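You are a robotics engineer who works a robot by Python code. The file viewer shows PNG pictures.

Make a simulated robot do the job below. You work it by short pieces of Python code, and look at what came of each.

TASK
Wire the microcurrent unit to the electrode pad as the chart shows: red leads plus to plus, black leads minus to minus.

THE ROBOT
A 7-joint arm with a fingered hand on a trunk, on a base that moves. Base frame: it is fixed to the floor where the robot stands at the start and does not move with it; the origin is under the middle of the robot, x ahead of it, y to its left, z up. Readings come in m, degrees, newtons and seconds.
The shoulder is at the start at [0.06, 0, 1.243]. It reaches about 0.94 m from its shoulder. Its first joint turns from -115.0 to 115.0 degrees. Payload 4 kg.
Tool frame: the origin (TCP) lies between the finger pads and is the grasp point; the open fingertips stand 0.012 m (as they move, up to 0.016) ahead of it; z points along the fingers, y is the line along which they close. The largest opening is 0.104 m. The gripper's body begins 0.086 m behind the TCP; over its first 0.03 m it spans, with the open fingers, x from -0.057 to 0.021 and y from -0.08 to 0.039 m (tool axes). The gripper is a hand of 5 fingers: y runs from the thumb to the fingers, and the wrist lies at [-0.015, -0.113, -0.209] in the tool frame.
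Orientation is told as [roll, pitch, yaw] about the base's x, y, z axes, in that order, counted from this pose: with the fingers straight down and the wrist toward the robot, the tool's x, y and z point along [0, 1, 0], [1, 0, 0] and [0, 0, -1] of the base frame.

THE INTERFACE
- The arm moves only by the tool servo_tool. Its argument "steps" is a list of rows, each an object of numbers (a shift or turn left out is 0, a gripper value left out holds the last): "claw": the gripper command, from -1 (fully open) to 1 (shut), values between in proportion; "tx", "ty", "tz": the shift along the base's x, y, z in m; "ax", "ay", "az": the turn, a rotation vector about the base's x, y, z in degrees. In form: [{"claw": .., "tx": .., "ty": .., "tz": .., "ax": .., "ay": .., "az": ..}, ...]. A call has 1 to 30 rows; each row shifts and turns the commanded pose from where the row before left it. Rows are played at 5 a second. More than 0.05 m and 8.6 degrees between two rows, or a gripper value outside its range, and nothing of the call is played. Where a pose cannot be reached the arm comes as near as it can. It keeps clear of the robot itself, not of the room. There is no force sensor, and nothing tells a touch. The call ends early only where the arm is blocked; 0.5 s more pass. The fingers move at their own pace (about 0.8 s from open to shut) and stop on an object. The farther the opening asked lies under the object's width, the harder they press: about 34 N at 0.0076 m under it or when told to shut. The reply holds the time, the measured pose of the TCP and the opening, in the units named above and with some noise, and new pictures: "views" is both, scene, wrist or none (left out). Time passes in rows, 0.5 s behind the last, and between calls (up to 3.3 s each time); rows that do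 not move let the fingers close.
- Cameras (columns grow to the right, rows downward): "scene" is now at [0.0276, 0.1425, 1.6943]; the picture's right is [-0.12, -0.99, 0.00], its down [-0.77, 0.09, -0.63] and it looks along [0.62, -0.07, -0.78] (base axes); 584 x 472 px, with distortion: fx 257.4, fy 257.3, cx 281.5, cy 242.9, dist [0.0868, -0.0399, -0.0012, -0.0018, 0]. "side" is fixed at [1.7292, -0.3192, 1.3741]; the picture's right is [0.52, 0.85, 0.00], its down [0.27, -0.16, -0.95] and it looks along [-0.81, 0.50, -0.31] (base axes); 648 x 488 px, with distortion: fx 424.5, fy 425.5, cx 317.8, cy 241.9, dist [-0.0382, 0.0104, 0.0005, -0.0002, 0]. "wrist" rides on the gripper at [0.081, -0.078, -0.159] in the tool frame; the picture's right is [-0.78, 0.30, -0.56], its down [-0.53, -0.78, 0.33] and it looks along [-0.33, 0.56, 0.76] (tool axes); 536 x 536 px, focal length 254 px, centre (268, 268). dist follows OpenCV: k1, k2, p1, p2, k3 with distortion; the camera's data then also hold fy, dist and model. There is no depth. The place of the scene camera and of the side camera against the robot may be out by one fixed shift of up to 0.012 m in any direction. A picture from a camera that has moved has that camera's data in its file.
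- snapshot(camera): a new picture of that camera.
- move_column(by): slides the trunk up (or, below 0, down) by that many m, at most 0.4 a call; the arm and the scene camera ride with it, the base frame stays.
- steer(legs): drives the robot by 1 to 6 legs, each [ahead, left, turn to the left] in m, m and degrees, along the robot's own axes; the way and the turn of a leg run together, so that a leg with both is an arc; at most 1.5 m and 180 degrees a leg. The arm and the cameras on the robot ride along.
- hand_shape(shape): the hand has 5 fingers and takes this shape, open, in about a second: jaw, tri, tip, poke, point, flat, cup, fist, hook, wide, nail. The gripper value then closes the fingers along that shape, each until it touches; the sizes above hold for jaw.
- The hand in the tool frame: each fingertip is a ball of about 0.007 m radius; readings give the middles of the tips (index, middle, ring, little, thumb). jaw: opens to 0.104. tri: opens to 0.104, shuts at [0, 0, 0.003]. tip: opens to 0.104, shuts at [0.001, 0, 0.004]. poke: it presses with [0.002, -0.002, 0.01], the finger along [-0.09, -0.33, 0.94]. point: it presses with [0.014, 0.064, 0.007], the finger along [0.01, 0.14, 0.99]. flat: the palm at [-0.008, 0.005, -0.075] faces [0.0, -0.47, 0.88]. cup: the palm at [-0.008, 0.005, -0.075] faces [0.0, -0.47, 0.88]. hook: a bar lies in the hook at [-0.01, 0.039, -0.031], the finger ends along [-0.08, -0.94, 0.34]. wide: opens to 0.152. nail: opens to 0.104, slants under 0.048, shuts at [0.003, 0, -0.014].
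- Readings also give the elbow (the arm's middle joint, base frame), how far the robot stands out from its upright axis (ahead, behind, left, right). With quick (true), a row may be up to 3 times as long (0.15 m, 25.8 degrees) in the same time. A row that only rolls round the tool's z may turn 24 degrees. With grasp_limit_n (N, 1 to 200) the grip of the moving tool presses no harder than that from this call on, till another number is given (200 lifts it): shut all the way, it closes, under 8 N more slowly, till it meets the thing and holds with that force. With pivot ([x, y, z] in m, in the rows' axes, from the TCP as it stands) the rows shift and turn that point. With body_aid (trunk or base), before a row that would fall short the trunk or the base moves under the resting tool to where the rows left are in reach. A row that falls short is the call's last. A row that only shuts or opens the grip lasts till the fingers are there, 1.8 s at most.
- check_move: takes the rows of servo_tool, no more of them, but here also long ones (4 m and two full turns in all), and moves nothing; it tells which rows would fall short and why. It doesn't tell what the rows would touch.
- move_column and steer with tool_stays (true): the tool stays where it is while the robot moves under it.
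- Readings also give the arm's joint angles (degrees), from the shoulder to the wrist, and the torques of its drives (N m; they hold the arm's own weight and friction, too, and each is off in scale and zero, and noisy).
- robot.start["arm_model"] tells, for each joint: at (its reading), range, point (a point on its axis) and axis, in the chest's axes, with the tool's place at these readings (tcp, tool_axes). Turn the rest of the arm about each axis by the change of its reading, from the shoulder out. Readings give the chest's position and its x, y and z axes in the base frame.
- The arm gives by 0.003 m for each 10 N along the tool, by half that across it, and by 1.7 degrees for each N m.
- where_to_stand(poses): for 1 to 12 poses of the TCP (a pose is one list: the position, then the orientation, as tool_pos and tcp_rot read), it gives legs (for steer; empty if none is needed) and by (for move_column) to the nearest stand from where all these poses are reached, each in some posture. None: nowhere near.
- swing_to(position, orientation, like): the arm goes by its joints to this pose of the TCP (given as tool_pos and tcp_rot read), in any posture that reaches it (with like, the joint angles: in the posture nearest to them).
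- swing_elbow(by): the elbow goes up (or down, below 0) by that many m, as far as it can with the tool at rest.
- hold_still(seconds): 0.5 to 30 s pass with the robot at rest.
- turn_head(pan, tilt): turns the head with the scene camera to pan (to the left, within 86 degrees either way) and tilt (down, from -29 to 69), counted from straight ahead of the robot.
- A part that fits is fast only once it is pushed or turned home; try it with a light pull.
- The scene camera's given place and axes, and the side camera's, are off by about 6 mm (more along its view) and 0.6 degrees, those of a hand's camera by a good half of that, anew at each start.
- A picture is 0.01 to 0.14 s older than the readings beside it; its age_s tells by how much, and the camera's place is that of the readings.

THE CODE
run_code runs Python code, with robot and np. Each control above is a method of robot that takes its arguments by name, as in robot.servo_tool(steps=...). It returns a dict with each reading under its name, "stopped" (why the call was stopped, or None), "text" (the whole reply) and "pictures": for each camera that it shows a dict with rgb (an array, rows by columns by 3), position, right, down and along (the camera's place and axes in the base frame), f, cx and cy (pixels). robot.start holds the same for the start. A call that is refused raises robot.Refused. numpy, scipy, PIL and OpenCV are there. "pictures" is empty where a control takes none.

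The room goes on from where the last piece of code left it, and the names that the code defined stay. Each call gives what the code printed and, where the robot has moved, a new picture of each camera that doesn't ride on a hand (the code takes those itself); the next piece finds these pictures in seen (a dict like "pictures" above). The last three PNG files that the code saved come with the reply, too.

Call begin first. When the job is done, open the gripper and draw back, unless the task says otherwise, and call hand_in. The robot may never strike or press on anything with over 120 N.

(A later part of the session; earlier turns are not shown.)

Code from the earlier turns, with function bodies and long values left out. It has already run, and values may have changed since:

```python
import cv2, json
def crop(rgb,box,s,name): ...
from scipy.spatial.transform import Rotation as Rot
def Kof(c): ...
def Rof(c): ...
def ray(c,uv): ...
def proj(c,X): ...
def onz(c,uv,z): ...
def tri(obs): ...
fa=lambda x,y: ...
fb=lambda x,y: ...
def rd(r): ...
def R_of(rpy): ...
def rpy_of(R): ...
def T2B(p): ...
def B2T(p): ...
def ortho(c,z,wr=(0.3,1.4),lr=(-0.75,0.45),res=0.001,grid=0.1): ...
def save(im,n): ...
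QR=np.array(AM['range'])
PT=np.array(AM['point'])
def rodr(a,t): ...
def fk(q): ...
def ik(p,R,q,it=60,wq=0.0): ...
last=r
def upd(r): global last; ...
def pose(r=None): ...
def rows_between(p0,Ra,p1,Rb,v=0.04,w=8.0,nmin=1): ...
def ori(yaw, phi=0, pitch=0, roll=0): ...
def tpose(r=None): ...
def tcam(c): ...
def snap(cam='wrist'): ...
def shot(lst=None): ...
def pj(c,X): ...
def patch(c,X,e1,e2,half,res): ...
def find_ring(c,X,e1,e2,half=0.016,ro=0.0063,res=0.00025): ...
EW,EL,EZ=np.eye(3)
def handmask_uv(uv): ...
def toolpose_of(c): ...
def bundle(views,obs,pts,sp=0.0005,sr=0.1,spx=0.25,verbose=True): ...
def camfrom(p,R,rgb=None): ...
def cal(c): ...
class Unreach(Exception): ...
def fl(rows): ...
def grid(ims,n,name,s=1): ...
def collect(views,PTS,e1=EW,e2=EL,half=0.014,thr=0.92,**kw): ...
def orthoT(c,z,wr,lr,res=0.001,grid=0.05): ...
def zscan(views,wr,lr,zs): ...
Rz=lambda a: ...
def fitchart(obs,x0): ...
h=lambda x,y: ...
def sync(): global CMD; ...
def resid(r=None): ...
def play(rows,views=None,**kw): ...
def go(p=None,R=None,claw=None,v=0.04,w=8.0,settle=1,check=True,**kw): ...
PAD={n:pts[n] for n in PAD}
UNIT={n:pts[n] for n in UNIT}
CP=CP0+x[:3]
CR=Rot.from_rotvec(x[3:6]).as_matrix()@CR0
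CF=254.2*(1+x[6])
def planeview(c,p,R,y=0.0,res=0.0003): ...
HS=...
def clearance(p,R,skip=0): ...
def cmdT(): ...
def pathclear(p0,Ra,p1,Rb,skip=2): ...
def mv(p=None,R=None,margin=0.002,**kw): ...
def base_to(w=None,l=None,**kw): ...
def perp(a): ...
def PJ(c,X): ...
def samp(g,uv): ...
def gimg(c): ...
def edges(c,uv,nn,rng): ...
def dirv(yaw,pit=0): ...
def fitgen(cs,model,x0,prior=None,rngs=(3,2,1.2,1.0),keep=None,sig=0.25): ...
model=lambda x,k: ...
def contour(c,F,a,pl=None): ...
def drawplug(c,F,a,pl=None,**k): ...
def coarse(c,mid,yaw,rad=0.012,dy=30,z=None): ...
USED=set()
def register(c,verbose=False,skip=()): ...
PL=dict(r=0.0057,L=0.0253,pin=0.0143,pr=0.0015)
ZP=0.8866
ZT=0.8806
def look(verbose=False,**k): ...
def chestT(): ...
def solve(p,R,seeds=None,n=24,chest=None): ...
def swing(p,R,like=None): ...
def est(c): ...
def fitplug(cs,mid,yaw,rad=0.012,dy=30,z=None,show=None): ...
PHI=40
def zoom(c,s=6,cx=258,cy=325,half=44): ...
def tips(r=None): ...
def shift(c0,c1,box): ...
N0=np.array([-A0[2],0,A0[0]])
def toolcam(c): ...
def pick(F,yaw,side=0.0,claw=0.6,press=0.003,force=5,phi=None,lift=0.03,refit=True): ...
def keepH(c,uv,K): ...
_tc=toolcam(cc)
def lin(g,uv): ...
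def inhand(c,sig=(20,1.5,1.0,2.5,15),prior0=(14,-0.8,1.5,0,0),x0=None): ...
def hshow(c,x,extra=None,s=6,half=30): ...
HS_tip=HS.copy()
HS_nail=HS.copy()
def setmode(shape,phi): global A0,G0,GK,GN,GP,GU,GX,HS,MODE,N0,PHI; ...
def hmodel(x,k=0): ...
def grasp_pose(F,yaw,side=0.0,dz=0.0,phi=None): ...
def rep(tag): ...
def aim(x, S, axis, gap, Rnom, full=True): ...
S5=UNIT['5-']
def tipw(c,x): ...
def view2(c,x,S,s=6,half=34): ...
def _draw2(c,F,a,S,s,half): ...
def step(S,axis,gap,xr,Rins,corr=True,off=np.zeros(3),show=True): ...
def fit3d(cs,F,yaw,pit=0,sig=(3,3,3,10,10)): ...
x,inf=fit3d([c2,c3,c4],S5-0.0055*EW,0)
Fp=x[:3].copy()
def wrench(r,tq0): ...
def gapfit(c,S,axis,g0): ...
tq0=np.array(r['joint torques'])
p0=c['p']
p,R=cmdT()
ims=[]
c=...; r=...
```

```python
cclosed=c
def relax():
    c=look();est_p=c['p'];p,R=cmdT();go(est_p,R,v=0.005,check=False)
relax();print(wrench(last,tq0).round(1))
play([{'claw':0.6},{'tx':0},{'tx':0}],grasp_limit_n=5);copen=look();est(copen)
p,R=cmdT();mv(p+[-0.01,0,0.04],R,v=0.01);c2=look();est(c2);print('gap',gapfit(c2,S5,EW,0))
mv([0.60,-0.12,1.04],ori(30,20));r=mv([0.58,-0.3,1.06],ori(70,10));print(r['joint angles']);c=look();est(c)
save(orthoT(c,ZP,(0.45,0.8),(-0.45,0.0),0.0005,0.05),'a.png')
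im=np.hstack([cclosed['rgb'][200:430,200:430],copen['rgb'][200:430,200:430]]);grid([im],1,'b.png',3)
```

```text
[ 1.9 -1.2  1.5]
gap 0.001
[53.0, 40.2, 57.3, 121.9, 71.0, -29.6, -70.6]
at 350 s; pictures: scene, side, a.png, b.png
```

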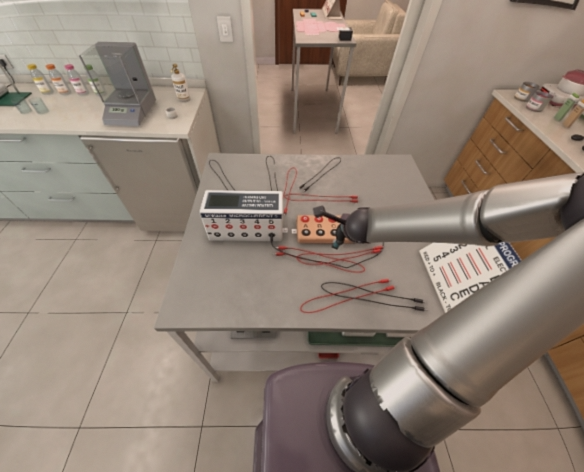

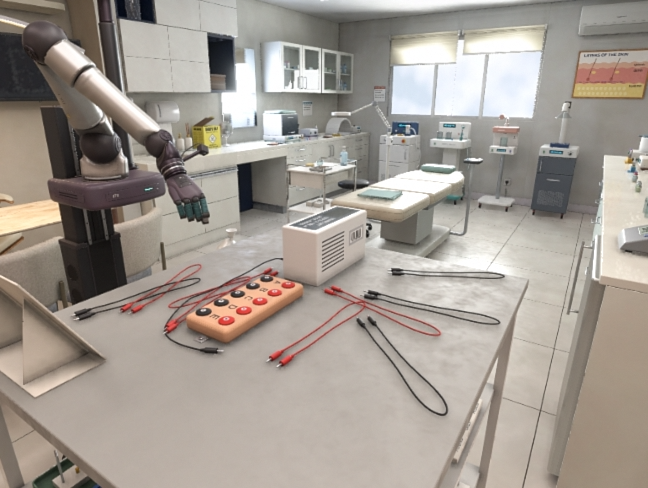

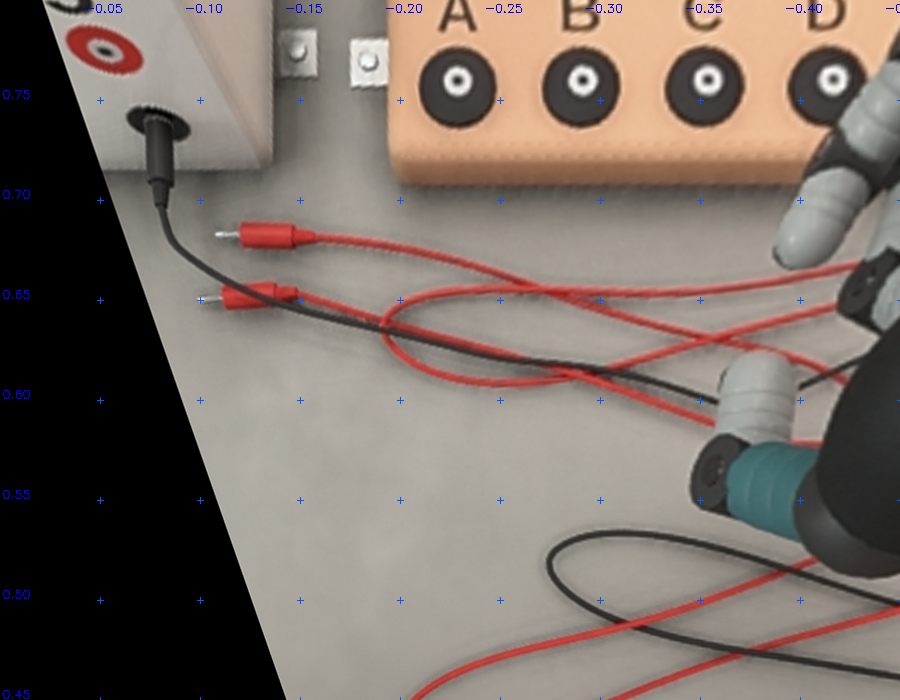

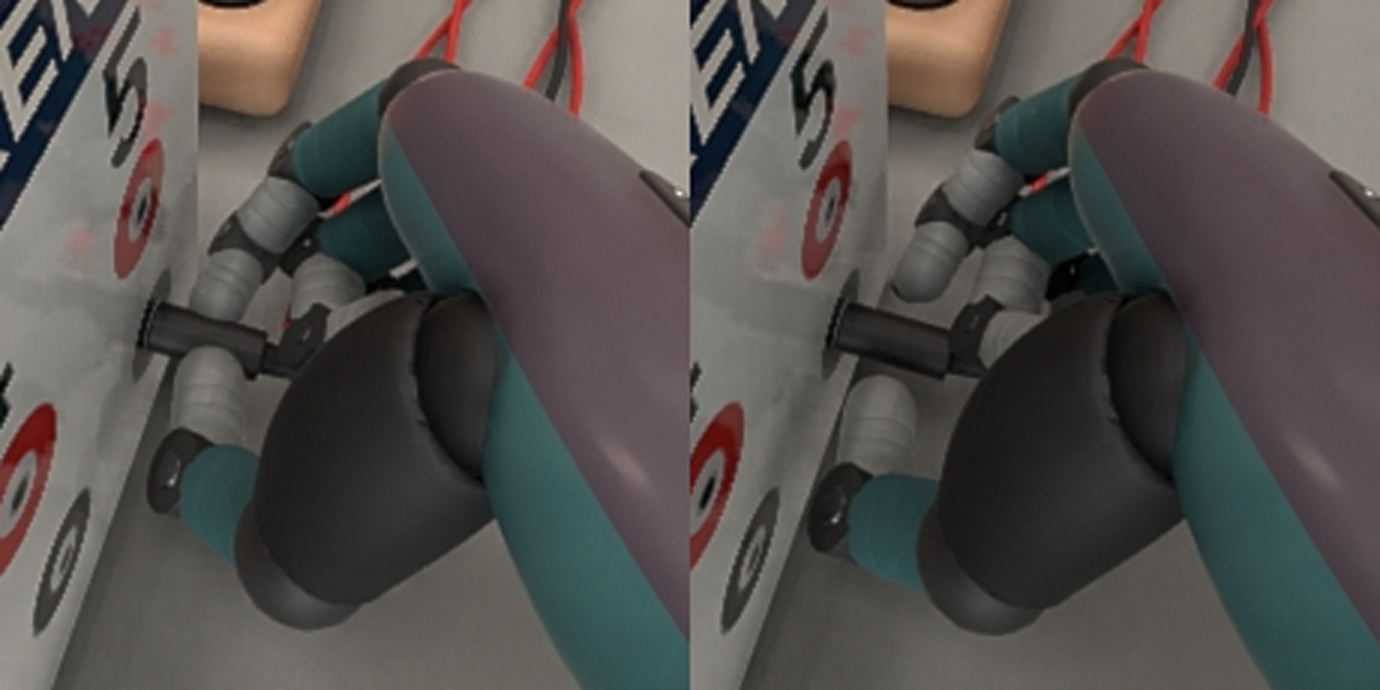

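```python
def onx(uv,x):
    o,v=ray(_tc,uv);return o+v*(x-o[0])/v[0]
for n,uv,xx in [('thDIP',(256,358.3),0.011),('thMCP',(300,388),0.008),('thbase',(325,335),0.024),('ixDIP',(276,278.3),0.010),('ixPIP',(295,250.7),0.012),('ixMCP',(337,228),0.014),('midDIP',(302,313),-0.002),
   ('o thDIP',(200+(828-690)/3,200+515/3),0.011),('o ixDIP',(200+(933-690)/3,200+205/3),0.01),('o ixPIP',(200+(990-690)/3,200+125/3),0.012)]: print(n,onx(uv,xx))
r=mv([0.60,-0.58,1.15],ori(80,0),settle=2);print(r['joint angles'],B2T(r['elbow']));c=look();est(c);cR=c
save(orthoT(c,ZP,(0.38,0.92),(-0.68,-0.15),0.0005,0.05),'a.png')
```

```text
thDIP [ 0.011  -0.0367 -0.032 ]
thMCP [ 0.008  -0.0501 -0.0694]
thbase [ 0.024  -0.0386 -0.0959]
ixDIP [ 0.01    0.0217 -0.0214]
ixPIP [ 0.012   0.0372 -0.0388]
ixMCP [ 0.014   0.0315 -0.0789]
midDIP [-0.002  -0.0047 -0.0444]
o thDIP [ 0.011  -0.0437 -0.0259]
o ixDIP [ 0.01    0.0297 -0.0237]
o ixPIP [ 0.012   0.0441 -0.0416]
[84.8, 53.9, 74.1, 93.0, 118.4, -39.1, -167.1] [ 0.1467 -0.5628  1.4488]
at 353 s; pictures: scene, side, a.png
```

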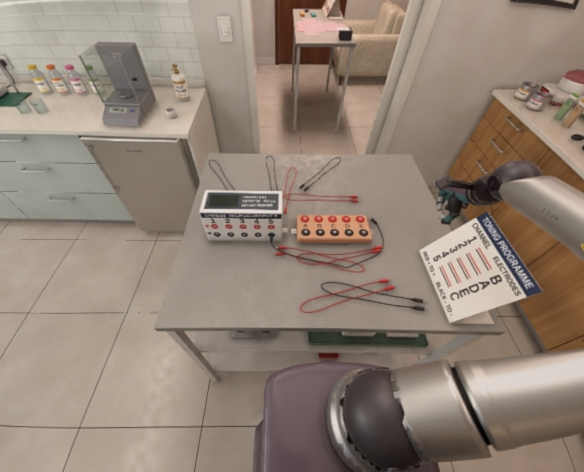

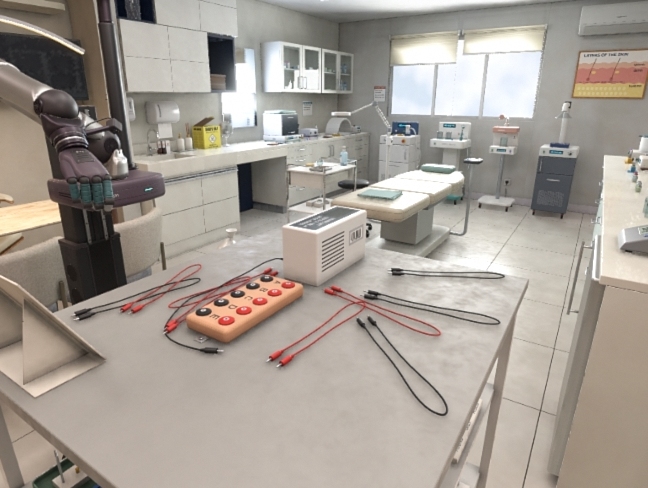

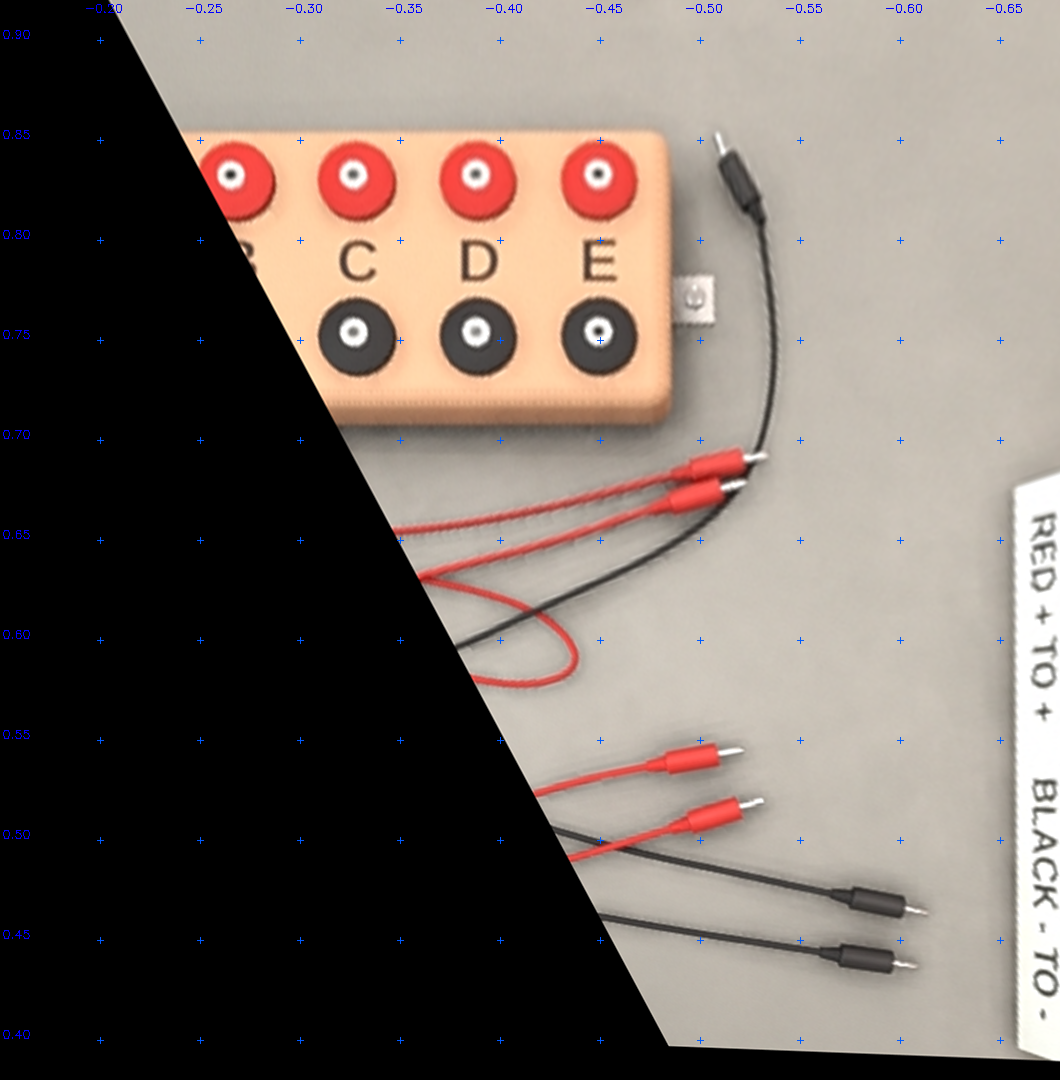

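```python
HS_nail[2]=[0.003,-0.043,-0.025,0.009];HS_nail[3]=[0.005,-0.05,-0.045,0.011];HS_nail[4]=[0.008,-0.052,-0.066,0.013];HS_nail[5]=[0.009,-0.04,-0.092,0.017];HS_nail[6]=[0.003,0.03,-0.024,0.008];HS_nail[7]=[0.005,0.044,-0.041,0.009];HS_nail[8]=[0.009,0.038,-0.06,0.01]
def srs(p,R,chest=None,psis=np.arange(-100,101,10)):
    # all postures by elbow swing psi (0 = on top, + = to the left)
    pc,Rc=chest or chestT();pl=Rc.T@(p-pc);Rl=Rc.T@R;Sh=PT[1];Wr=pl+Rl@np.array([-0.015,-0.1135,-0.2093]);d=Wr-Sh;D=np.linalg.norm(d)
    if D>0.697:return []
    u=d/D;up=EZ-u[2]*u;up/=np.linalg.norm(up);lf=np.cross(up,u);out=[];R00=fk([0]*7)[1]
    for ps in psis:
        E=Sh+d/2+np.sqrt(0.35**2-D*D/4)*(np.cos(np.radians(ps))*up+np.sin(np.radians(ps))*lf);a=(E-Sh)/0.35;f=(Wr-E)/0.35
        for s in(1,-1):
            q2=s*np.arccos(a[2]);q1=-np.arctan2(s*a[1],s*a[0]);R2=rodr(EZ,-q1)@rodr(EL,q2);fl_=R2.T@f
            q4=np.arccos(np.clip(fl_[2],-1,1));q3=np.arctan2(fl_[1],fl_[0]);R4=R2@rodr(EZ,q3)@rodr(EL,q4)
            e=Rot.from_matrix(R4.T@Rl@R00.T).as_euler('ZYZ')
            for w in(e,[e[0]+np.pi,-e[1],e[2]+np.pi]):
                q=(np.degrees([q1,q2,q3,q4,*w])+180)%360-180;m=np.minimum(q-QR[:,0],QR[:,1]-q)
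                if m.min()>0:out.append((ps,q,pc+Rc@E,m[[0,2,4,5,6]].min()))
    return out
def padR(h,phi=None): return ori(h+180,PHI if phi is None else phi,pitch=90)
setmode('nail',28)
tests={'R3pick':(np.array([0.541,-0.495,0.88]),ori(-80,28)),'mid':(np.array([0.6,-0.3,0.98]),ori(-30,28)),'5+':(np.array([0.70,-0.095,0.96]),ori(0,28)),'y45':(np.array([0.6,-0.3,0.98]),ori(45,28)),'y90':(np.array([0.6,-0.3,0.98]),ori(90,28)),'C+':(np.array([0.82,-0.34,0.93]),padR(-15)),'C+45':(np.array([0.82,-0.34,0.93]),padR(-40)),'padmid':(np.array([0.7,-0.34,1.0]),ori(120,28,pitch=45))}
for n,(p,R) in tests.items():
    print(n,clearance(p,R,2))
    for ps,q,E,m in srs(p,R,psis=[-40,0,40]):print('   ',ps,q.round(),E.round(2),round(m))
q=srs(*tests['5+'],psis=[0])[0][1];pc,Rc=chestT();print(pc+Rc@fk(q)[0])
```

```text
R3pick (0.015, 'table', 2)
    -40 [  33.   80.   38.   76.  -71.   89. -151.] [ 0.41 -0.47  1.3 ] 21
    -40 [ 33.  80.  38.  76. 109. -89.  29.] [ 0.41 -0.47  1.3 ] 26
    0 [   9.   72.    0.   76.  -36.   69. -165.] [ 0.45 -0.34  1.35] 7
    0 [  9.  72.   0.  76. 144. -69.  15.] [ 0.45 -0.34  1.35] 20
    40 [-14.  80. -38.  76.   6.  63. 169.] [ 0.45 -0.2   1.3 ] 3
mid (0.1135, 'pad', 2)
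    -40 [  15.   64.   45.   96.  -83.   87. -163.] [ 0.42 -0.36  1.4 ] 9
    -40 [ 15.  64.  45.  96.  97. -87.  17.] [ 0.42 -0.36  1.4 ] 28
    0 [-17.  52.   0.  96. 128. -60.   5.] [ 0.38 -0.2   1.45] 36
    40 [-49.  64. -45.  96.  -5.  46. 153.] [ 0.32 -0.05  1.4 ] 19
5+ (0.0161, 'unit', 2)
    -40 [ -9.  73.  41.  71.  90. -82.  -4.] [ 0.45 -0.23  1.34] 33
    0 [-32.  65.   0.  71. -55.  60. 168.] [ 0.39 -0.11  1.39] 4
    0 [-32.  65.   0.  71. 125. -60. -12.] [ 0.39 -0.11  1.39] 39
    40 [-55.  73. -41.  71.  -8.  48. 144.] [ 0.31 -0.01  1.34] 28
y45 (0.1128, 'pad', 6)
    -40 [  45.   58.   47.  123. -145.   48.  166.] [ 0.33 -0.49  1.43] 6
    -40 [ 45.  58.  47. 123.  35. -48. -14.] [ 0.33 -0.49  1.43] 67
    0 [  3.  43.   0. 123.  14. -32.  37.] [ 0.36 -0.29  1.5 ] 83
    40 [-39.  58. -47. 123. 157.  35. -77.] [ 0.35 -0.1   1.43] 7
    40 [-39.  58. -47. 123. -23. -35. 103.] [ 0.35 -0.1   1.43] 69
y90 (0.1021, 'pad', 6)
    -40 [  57.   60.   46.  111.  114.    2. -141.] [ 0.29 -0.54  1.42] 31
    -40 [ 57.  60.  46. 111. -66.  -2.  39.] [ 0.29 -0.54  1.42] 55
    0 [  20.   47.    0.  111.  104.   35. -107.] [ 0.36 -0.37  1.48] 60
    0 [ 20.  47.   0. 111. -76. -35.  73.] [ 0.36 -0.37  1.48] 80
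    40 [-18.  60. -46. 111. 118.  65. -92.] [ 0.41 -0.19  1.42] 46
    40 [-18.  60. -46. 111. -62. -65.  88.] [ 0.41 -0.19  1.42] 50
C+ (0.0071, 'pad', 2)
    -40 [ 37.  81.  37.  76. 111.  25. 114.] [ 0.39 -0.49  1.3 ] 53
    -40 [ 37.  81.  37.  76. -69. -25. -66.] [ 0.39 -0.49  1.3 ] 75
    0 [ 14.  73.   0.  76. 126.  46. 134.] [ 0.44 -0.36  1.34] 38
    0 [ 14.  73.   0.  76. -54. -46. -46.] [ 0.44 -0.36  1.34] 69
    40 [-10.  81. -37.  76. 146.  63. 156.] [ 0.46 -0.22  1.3 ] 16
    40 [-10.  81. -37.  76. -34. -63. -24.] [ 0.46 -0.22  1.3 ] 52
C+45 (0.0071, 'pad', 2)
    -40 [  29.   80.   37.   81.   -4.  -38. -110.] [ 0.42 -0.45  1.3 ] 62
    0 [  4.  72.   0.  81.  -5. -41. -70.] [ 0.45 -0.3   1.35] 74
    40 [-21.  80. -37.  81.  -4. -43. -31.] [ 0.44 -0.16  1.3 ] 72
padmid (0.0911, 'pad', 6)
    -40 [  43.   59.   48.   96. -100.   18.   32.] [ 0.34 -0.49  1.42] 64
    -40 [  43.   59.   48.   96.   80.  -18. -148.] [ 0.34 -0.49  1.42] 24
    0 [   9.   46.    0.   96.   98.   11. -138.] [ 0.37 -0.32  1.48] 34
    0 [  9.  46.   0.  96. -82. -11.  42.] [ 0.37 -0.32  1.48] 82
    40 [ -25.   59.  -48.   96.  110.   40. -122.] [ 0.39 -0.16  1.42] 50
    40 [-25.  59. -48.  96. -70. -40.  58.] [ 0.39 -0.16  1.42] 75
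[ 0.7    -0.0949  0.9604]
at 353 s; pictures: none, as the robot has not moved
```

```python
def psi_now():
    pc,Rc=chestT();q=last['joint angles'];pts=fk(q)[2];u=pts[5]-pts[1];u/=np.linalg.norm(u);up=EZ-u[2]*u;up/=np.linalg.norm(up);e=pts[3]-pts[1]
    return np.degrees(np.arctan2(e@np.cross(up,u),e@up))
def st(): print('q',last['joint angles'],'psi %.0f'%psi_now(),'elbow',B2T(last['elbow']).round(2))
def best_q(p,R,psi=0):
    s=[o for o in srs(p,R,psis=[psi]) if o[1][5]<=0 and o[1][1]>0] or srs(p,R,psis=[psi]);return s[0][1]
def elbow_up(th=22):
    if abs(psi_now())>th:
        upd(robot.swing_elbow(by=0.3));sync()
def swingq(p,R,psi=0):
    p=np.array(p,float);return swing(p,R,best_q(p,R,psi))
mv([0.58,-0.42,1.22],ori(70,0));swingq([0.58,-0.38,1.2],ori(20,20))
mv([0.56,-0.40,1.08],ori(-30,28));st();elbow_up();mv([0.545,-0.45,0.98],ori(-78,28));st();elbow_up();st()
c=look();est(c)
F,yaw,_=fitplug([cR],(0.541,-0.495),-80,0.008,12)
GB=0.0145
ims,xh,cb,cc=pick(F,yaw,0.002,press=0.002,lift=0.02);st()
play([{'claw':1.0},{'tx':0}],grasp_limit_n=16);c,x=rep('16N')
grid(ims,4,'a.png')
```

```text
swung [8.7, 8.8, 5.2, 115.5, 126.5, -34.8, -66.8] [ 0.1704 -0.2909  1.5888]
q [-7.0, 32.9, -2.7, 110.3, 123.5, -56.0, -4.5] psi 1 elbow [ 0.31 -0.26  1.54]
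q [3.1, 57.6, -1.8, 83.7, 148.2, -74.8, 11.9] psi 2 elbow [ 0.41 -0.3   1.43]
q [3.1, 57.6, -1.8, 83.7, 148.2, -74.8, 11.9] psi 2 elbow [ 0.41 -0.3   1.43]
plug [ 0.5431 -0.5083  0.8866] yaw -79.4 score 0.87 44 44 med 0.10
clear (0.0086, 'table', 2)
refit [0.  0.5] -0.0 34 32
closed 0.0159 [  4.2  13.7 -15.7] [  2.6 -11.8 -15.8]
lifted 0.0 [  4.6   6.3 -12.8] [  3.5  -7.8 -15. ]
inhand [13.42 -0.12 14.79  1.1   1.68] 13 13
q [10.5, 69.7, 0.8, 76.8, 142.6, -69.6, 14.1] psi -1 elbow [ 0.44 -0.34  1.36]
16N 0.0 [  4.2   4.  -14.2] [  2.   -5.8 -15.2] [13.64 -0.26 14.24  1.21  2.01] 14 14
at 376 s; pictures: scene, side, a.png
```

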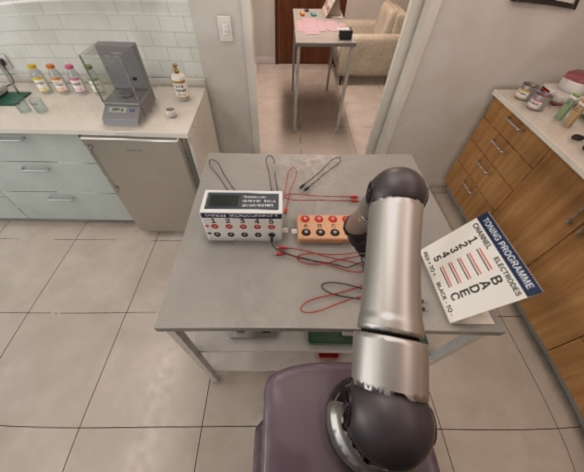

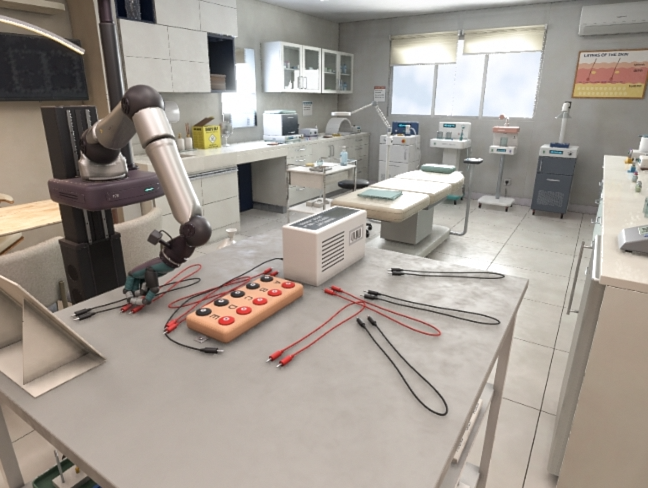

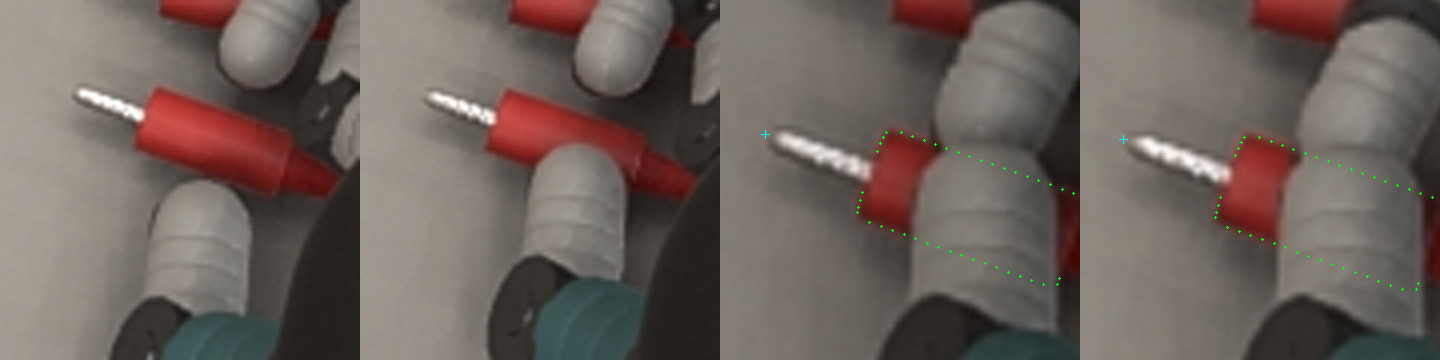

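```python
print('tips centre z above table',(cb['p']+cb['R']@G0)[2]-ZT,cb['nreg'])
play([{'claw':0.6},{'tx':0}],grasp_limit_n=5)
p,R=cmdT();mv(p+[0.0,0.02,0.05],R);c=look();est(c)
grid([cb['rgb'][200:440,170:410],c['rgb'][200:440,170:410]],2,'a.png',2.5)
F,yaw,_=fitplug([c],(0.541,-0.495),-80,0.008,12)
```

```text
tips centre z above table 0.012955293152775327 0
plug [ 0.5437 -0.5085  0.8866] yaw -79.4 score 0.68 43 42 med 0.11
at 378 s; pictures: scene, side, a.png
```

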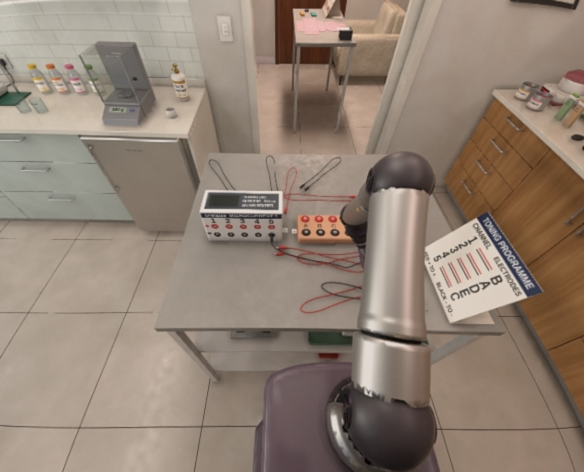

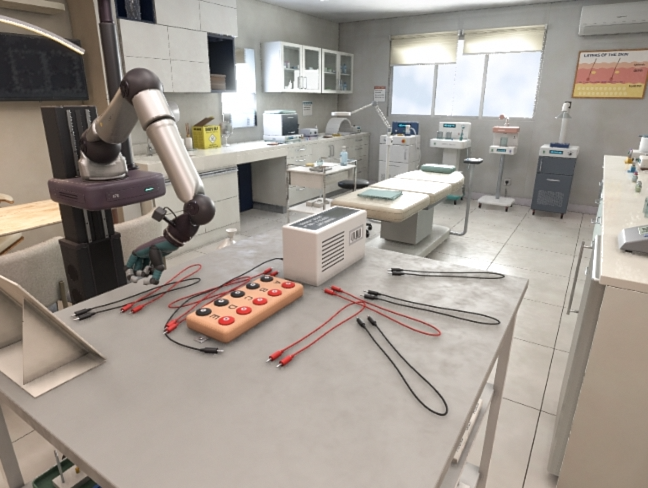

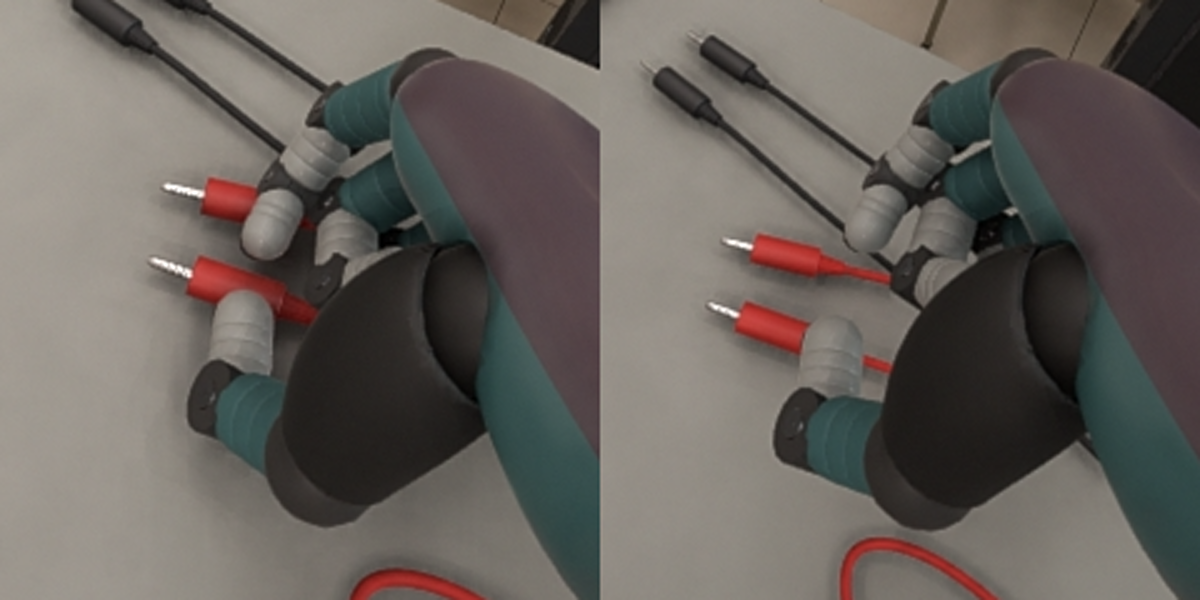

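```python
HS_point=np.vstack([[[0.014,0.064,0,0.007],[0.014,0.064,0,0.007],[0.014,0.06,-0.02,0.008],[0.014,0.055,-0.045,0.009],[0,-0.03,-0.04,0.012],[0.005,-0.04,-0.06,0.014]],HS_tip[9:]])
def shape(s,claw=None):
    global HS
    if last['shape']!=s: upd(robot.hand_shape(shape=s))
    HS={'point':HS_point,'nail':HS_nail}.get(s,HS_tip)
    if claw is not None: play([{'claw':claw},{'tx':0},{'tx':0}],grasp_limit_n=5)
def nudge(path,yaw,h=0.0082,z0=None,phi=0,hover=0.05,pitch=0,roll=0):
    # the stretched index goes down at path[0] and slides along path, its ball h over the top
    shape('point');R=ori(yaw,phi,pitch,roll);b=np.array([0.014,0.064,0.0]);z=(ZT if z0 is None else z0)+h
    P_=[np.array([q[0],q[1],z if len(q)<3 else q[2]])-R@b for q in path]
    mv(P_[0]+[0,0,hover],R);c=look();est(c);mv(P_[0]+[0,0,0.012],R,v=0.015);c=look();est(c);mv(P_[0],R,v=0.005);c0=look()
    for q in P_[1:]: mv(q,R,v=0.01)
    c1=look();mv(P_[-1]+[0,0,hover],R,v=0.02);return c0,c1
F2,yaw2,_=fitplug([c],(0.513,-0.507),-75,0.008,12)
mid=(F-0.012*dirv(yaw)+F2-0.012*dirv(yaw2))/2;dn=np.cross(dirv(yaw2),EZ)
mv(cmdT()[0]+[0,0,0.04],ori(-78,10));shape('point');print(last['fingertips'])
c0,c1=nudge([mid[:2],(mid+0.024*dn)[:2]],-78,phi=10);st()
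mv([0.545,-0.45,0.98],ori(-78,25));shape('nail',0.6);setmode('nail',25);c=look();est(c)
grid([c0,c1,c],3,'a.png')
```

```text
plug [ 0.5175 -0.5192  0.8866] yaw -73.7 score 0.72 41 41 med 0.11
[[0.0139, 0.064, -0.0014], [-0.0098, -0.0077, -0.052], [-0.025, -0.0103, -0.0571], [-0.0373, -0.01, -0.0632], [0.0191, 0.0327, -0.0263]]
q [23.2, 65.7, 16.8, 71.8, 142.5, -81.1, -1.4] psi -16 elbow [ 0.41 -0.4   1.39]
at 392 s; pictures: scene, side, a.png
```

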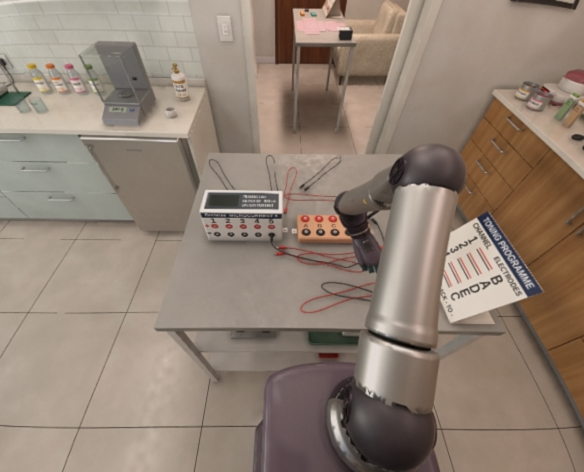

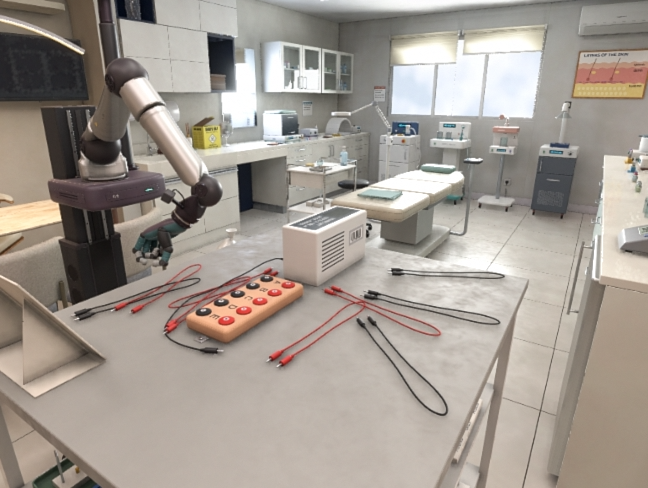

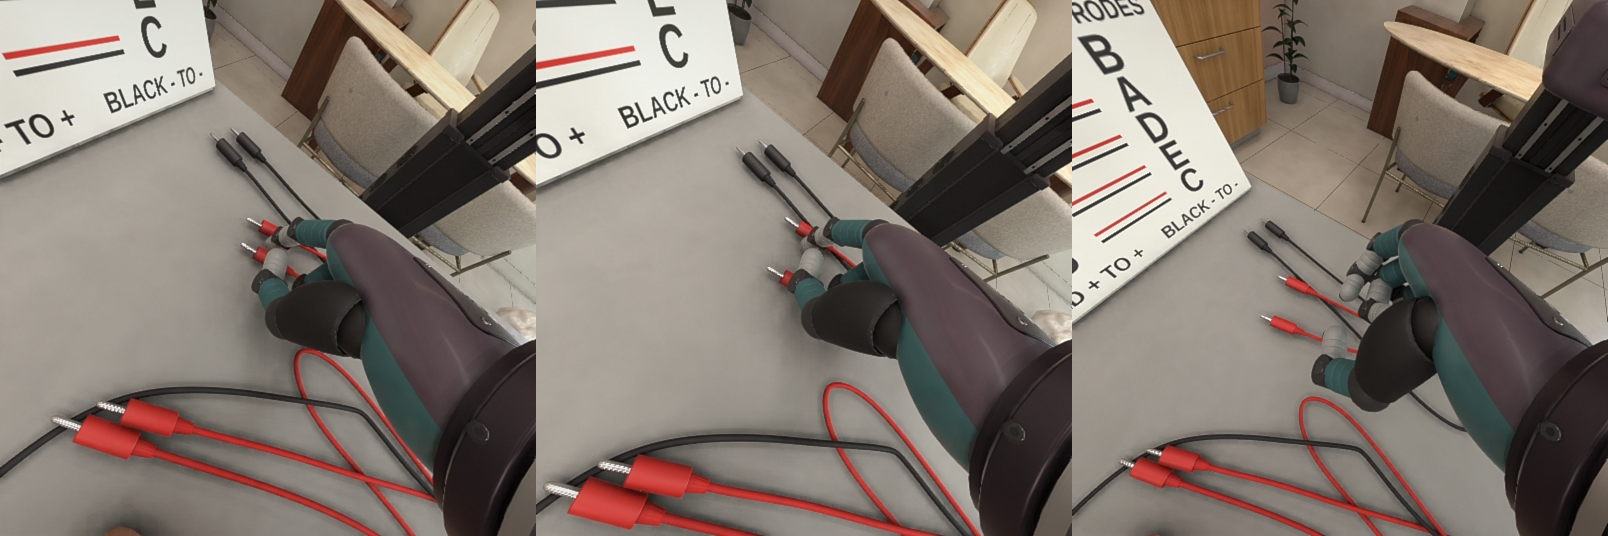

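```python
class Fail(Exception):pass
def held():
    a,b=tips();return a[1]-b[1]>17.0
def pick(F,yaw,side=0.0,claw=0.6,press=0.002,force=5,lift=0.02,refit=True,carry=16,hmax=0.0108):
    global ims
    p,R=grasp_pose(F,yaw,side);ims=[]
    mv(p+[0,0,0.03],R,claw=claw,v=0.02);c=look();est(c)
    mv(p+[0,0,0.010],R,v=0.008);c=look();est(c);msg=''
    if refit:
        x,inf=fitgen([c],lambda x,k:(np.array([x[0],x[1],F[2]]),dirv(x[2])),[F[0],F[1],yaw],prior=lambda x:(x-[F[0],F[1],yaw])/[0.002,0.002,2])
        d=(x[:2]-F[:2])*1e3;msg+='refit %s %.1f %d;'%(d.round(1),x[2]-yaw,inf['inl'])
        if inf['inl']>=24 and np.abs(d).max()<3: p=p+np.r_[d*1e-3,0]
    mv(p+[0,0,0.003],R,v=0.005,settle=0,check=False);go(p-[0,0,press],R,v=0.003,settle=1,check=False);ca=look();ims.append(zoom(ca,4,half=45,cy=312))
    h=(ca['p']+ca['R']@G0)[2]-ZT;msg+=' tips %.1f mm up;'%(h*1e3)
    if h>hmax+F[2]-ZP:
        go(p+[0,0,0.03],R,v=0.01,check=False);print(msg);raise Fail('tips too high')
    r=play([{'claw':1.0}],grasp_limit_n=force);cb=look();ims.append(zoom(cb,4,half=45,cy=312))
    go(p+[0,0,lift],R,v=0.008,settle=1,check=False)
    if not held(): print(msg,*tips());ims.append(zoom(look(),4,half=45,cy=312));raise Fail('not held')
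    play([{'claw':1.0},{'tx':0}],grasp_limit_n=carry);cc=look();x,inf=inhand(cc);print(msg,'inhand',x.round(1),inf['inl'],*tips());ims.append(hshow(cc,x))
    return x
F,yaw,_=fitplug([c],(0.541,-0.495),-80,0.008,12)
try: xh=pick(F,yaw,0.0)
finally: grid(ims,3,'a.png')
```

```text
plug [ 0.5443 -0.5082  0.8866] yaw -79.4 score 0.82 42 39 med 0.10
refit [-0.7 -0.5] 0.4 30; tips 8.0 mm up; inhand [14.6 -2.5  1.2 -2.   0.6] 24 [  3.2   9.1 -13.8] [  3.6 -12.9 -14.4]
at 399 s; pictures: scene, side, a.png
```

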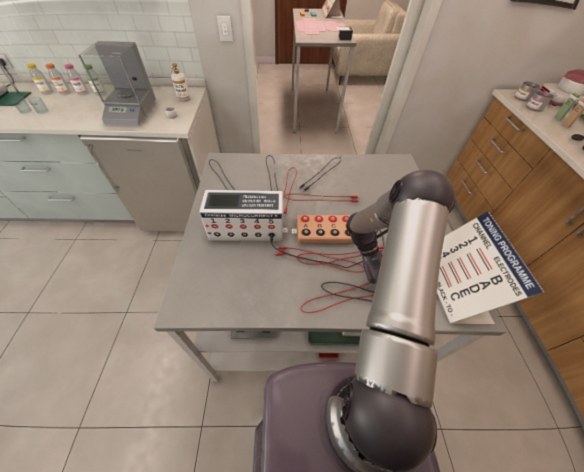

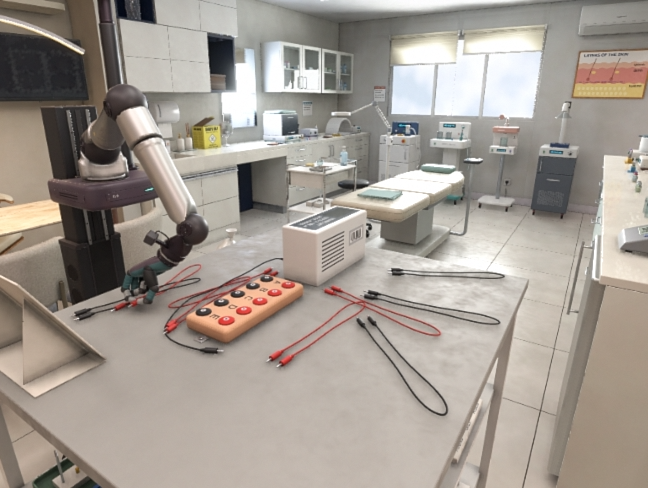

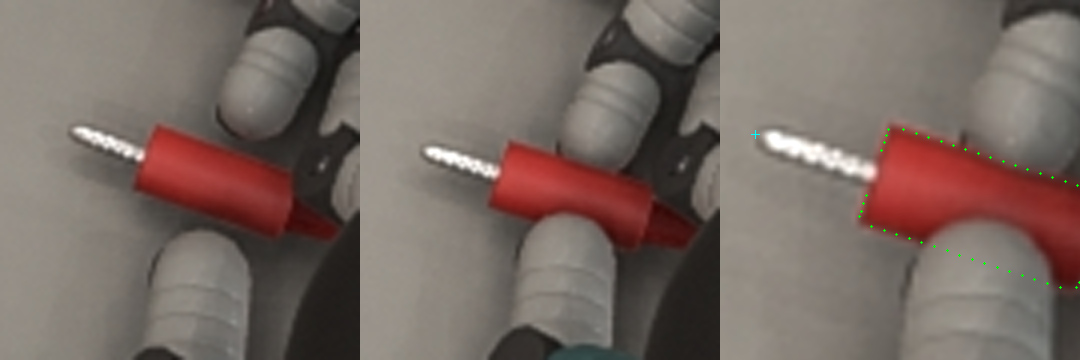

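```python
def carry(wps,v=0.025,w=6):
    for p,R in wps:
        mv(p,R,v=v,w=w,settle=0)
        if not held(): raise Fail('lost the plug')
        elbow_up(35)
carry([([0.55,-0.44,0.98],ori(-70,25)),([0.58,-0.25,1.02],ori(-20,25)),([0.63,-0.10,0.99],ori(0,25))]);st()
ims=[];c,x=rep('carried');est(c)
grid([c['rgb'],cv2.resize(ims[0],(536,536))],2,'a.png')
```

```text
q [-18.6, 57.3, 24.4, 87.2, 108.7, -71.2, -1.0] psi -21 elbow [ 0.4  -0.19  1.43]
carried 0.0057 [  3.8   7.2 -12.7] [  3.6 -12.9 -14.4] [14.6  -2.62  1.23  0.07  4.63] 21 20
at 406 s; pictures: scene, side, a.png
```

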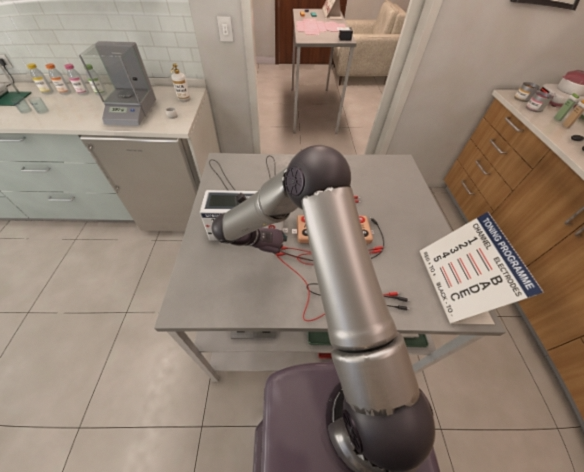

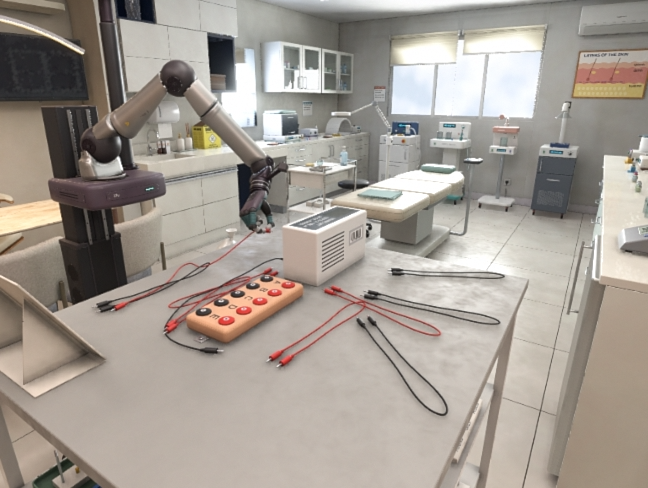

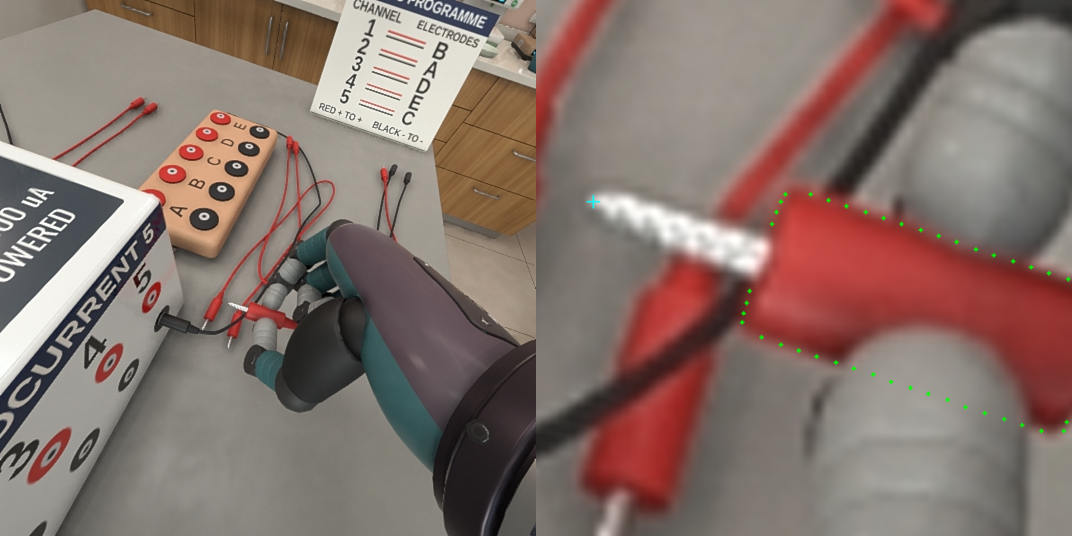

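```python
SOCK={**{n:(X,EW) for n,X in UNIT.items()},**{n:(X,-EZ) for n,X in PAD.items()}}
def approach(name,Rnom,hover=0.016,off=None,x=None):
    global ims
    S,ax=SOCK[name];off=np.zeros(3) if off is None else off;skip=[name]
    if x is None: c=look();est(c);x,inf=inhand(c)
    p,R=aim(x,S+off,ax,hover,Rnom);mv(p,R,v=0.015);c=look(skip=skip);est(c);x,inf=inhand(c)
    if inf['inl']<15: ims.append(hshow(c,x));raise Fail('poor in-hand fit %s'%x)
    p,R=aim(x,S+off,ax,0.007,Rnom);mv(p,R,v=0.006,check=False);c=look(skip=skip);est(c);x2,inf=inhand(c,x0=x);x=(x+x2)/2
    return x,R
def probe(name,x,R,off=None):
    S,ax=SOCK[name];off=np.zeros(3) if off is None else off;Fh,ah=hmodel(x);tipo=R@(Fh+PL['pin']*ah);skip=[name]
    for g in (0.004,0.002):
        go(S+off-g*ax-tipo,R,v=0.004,check=False);c=look(skip=skip);est(c)
    e0=c['p']+c['R']@(Fh+PL['pin']*ah)-S-off;tq0=np.array(last['joint torques']);ims.append(view2(c,x,S,s=5,half=36))
    r=go(S+off+0.0045*ax-tipo,R,v=0.002,check=False);c=look(skip=skip);x2,inf=inhand(c,x0=x);t,a=tipw(c,x2);Fo=wrench(r,tq0)
    ims.append(view2(c,x2,S,s=5,half=36));d=(t-S)@ax
    print(name,'x',x.round(1),'aim err',(e0*1e3).round(1),'-> tip',((t-S)*1e3).round(1),'dx',(x2-x).round(1),inf['inl'],'F',Fo.round(1),'reg',c['nreg'])
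    return d,Fo@ax,tq0,x2
def push(name,x,tq0,grip=34,fmax=29,nmax=16):
    S,ax=SOCK[name];Fh,ah=hmodel(x);log=[];prev=None;click=False
    p,R=cmdT();go(p+0.003*ax,R,check=False);play([{'claw':1.0},{'tx':0}],grasp_limit_n=grip)
    for k in range(nmax):
        p,R=cmdT();r=go(p+(0.003 if k<2 else 0.002)*ax,R,check=False);c=look(skip=[name]);d=(c['p']+c['R']@(Fh+PL['pin']*ah)-S)@ax;f=wrench(r,tq0)@ax
        log.append('%.1f/%.0f'%(d*1e3,f))
        if click:break
        if prev is not None and d>0.0125 and d-prev[0]>0.0022 and f<prev[1]-1: click=True;log[-1]+='*'
        if f>fmax or d>0.0195 or not held():break
        prev=(d,f)
    print('push',' '.join(log));ims.append(zoom(c,4,half=45,cy=312));return click
def release(name,back,claw=0.6):
    S,ax=SOCK[name];USED.add(name)
    c=look();p,R=cmdT();go(c['p']+0.001*ax,R,v=0.005,check=False)
    play([{'claw':claw},{'tx':0},{'tx':0}],grasp_limit_n=5);c=look();est(c)
    p,R=cmdT();mv(p+back,R,v=0.01);c=look();est(c);g=gapfit(c,S,ax,0);print(name,'gap %.1f mm'%(g*1e3));ims.append(_draw2(c,S-g*ax,ax,S,6,30));return g
ims=[]
try:
    xr,Rins=approach('5+',ori(0,25))
    d,f,tq0,x2=probe('5+',xr,Rins)
    if d>0.0026 and f<8:
        push('5+',xr,tq0);release('5+',np.array([-0.02,0,0.04]))
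finally: grid(ims,4,'a.png')
```

```text
5+ x [14.8 -2.8  1.3 -0.5  3.1] aim err [-1.4  0.4  0.8] -> tip [3.1 1.  0.8] dx [-0.3 -0.1  0.1 -1.3 -2.1] 23 F [ 2.8  0.3 -0.4] reg 7
push 8.0/8 8.7/12 9.5/14 11.9/15 15.6/12* 16.0/14
5+ gap 1.0 mm
at 425 s; pictures: scene, side, a.png
```

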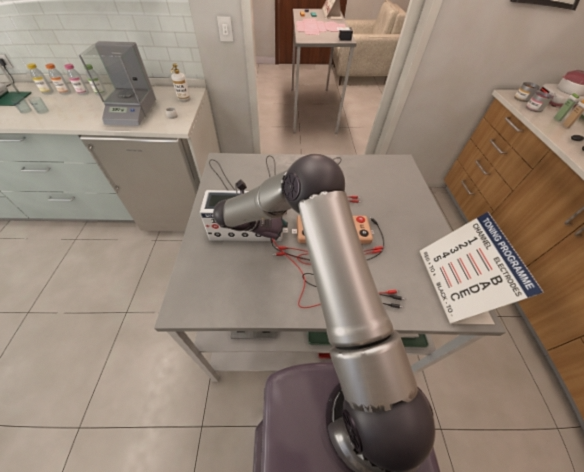

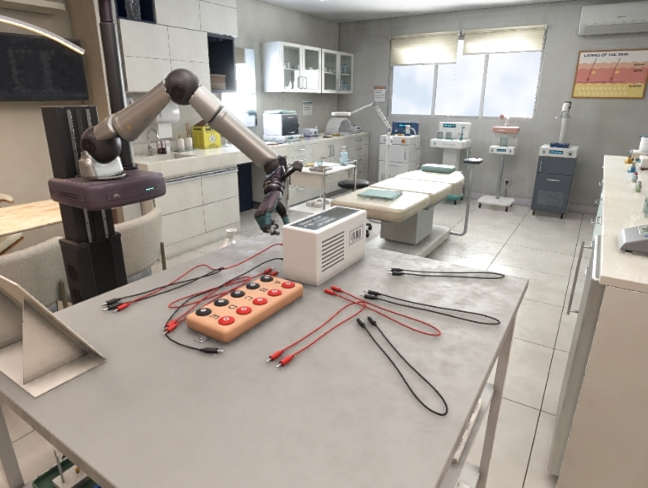

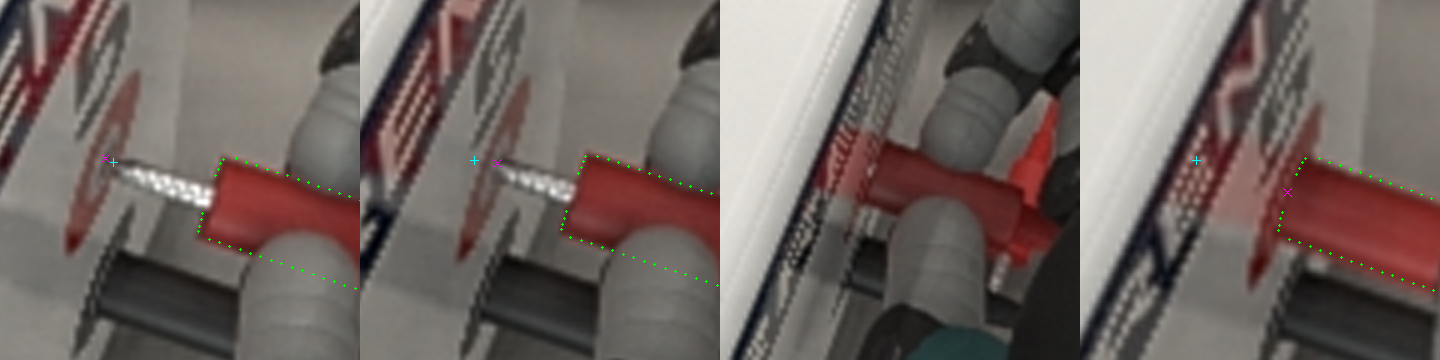

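```python
def topview(w,l,z=1.14,yaw=80):
    # hand placed so that the camera looks steeply down on (w,l), clear of the hand
    R=ori(yaw,0);o=R@CP;d=R@(CR.T@np.array([(150-268)/CF,(340-268)/CF,1]));p=np.array([w,l,ZP])-d*((ZP-z-o[2])/d[2])-o
    p0,R0_=cmdT()
    if p0[2]<1.08: mv([p0[0],p0[1],1.08],R0_)
    mv(p,R,settle=2);elbow_up();c=look();est(c);return c
def omap(c,w,l,hw=0.15,hl=0.2,res=0.0005,name='a.png',z=None): save(orthoT(c,z or ZP,(w-hw,w+hw),(l-hl,l+hl),res,0.05),name)
c=topview(0.52,-0.33,1.16,70);st();cF=c
save(orthoT(c,ZP,(0.36,0.76),(-0.62,-0.05),0.0005,0.05),'a.png')
```

```text
q [44.3, 2.2, 34.2, 127.7, 152.1, -16.0, -145.2] psi -1 elbow [ 0.13 -0.29  1.6 ]
at 430 s; pictures: scene, side, a.png
```

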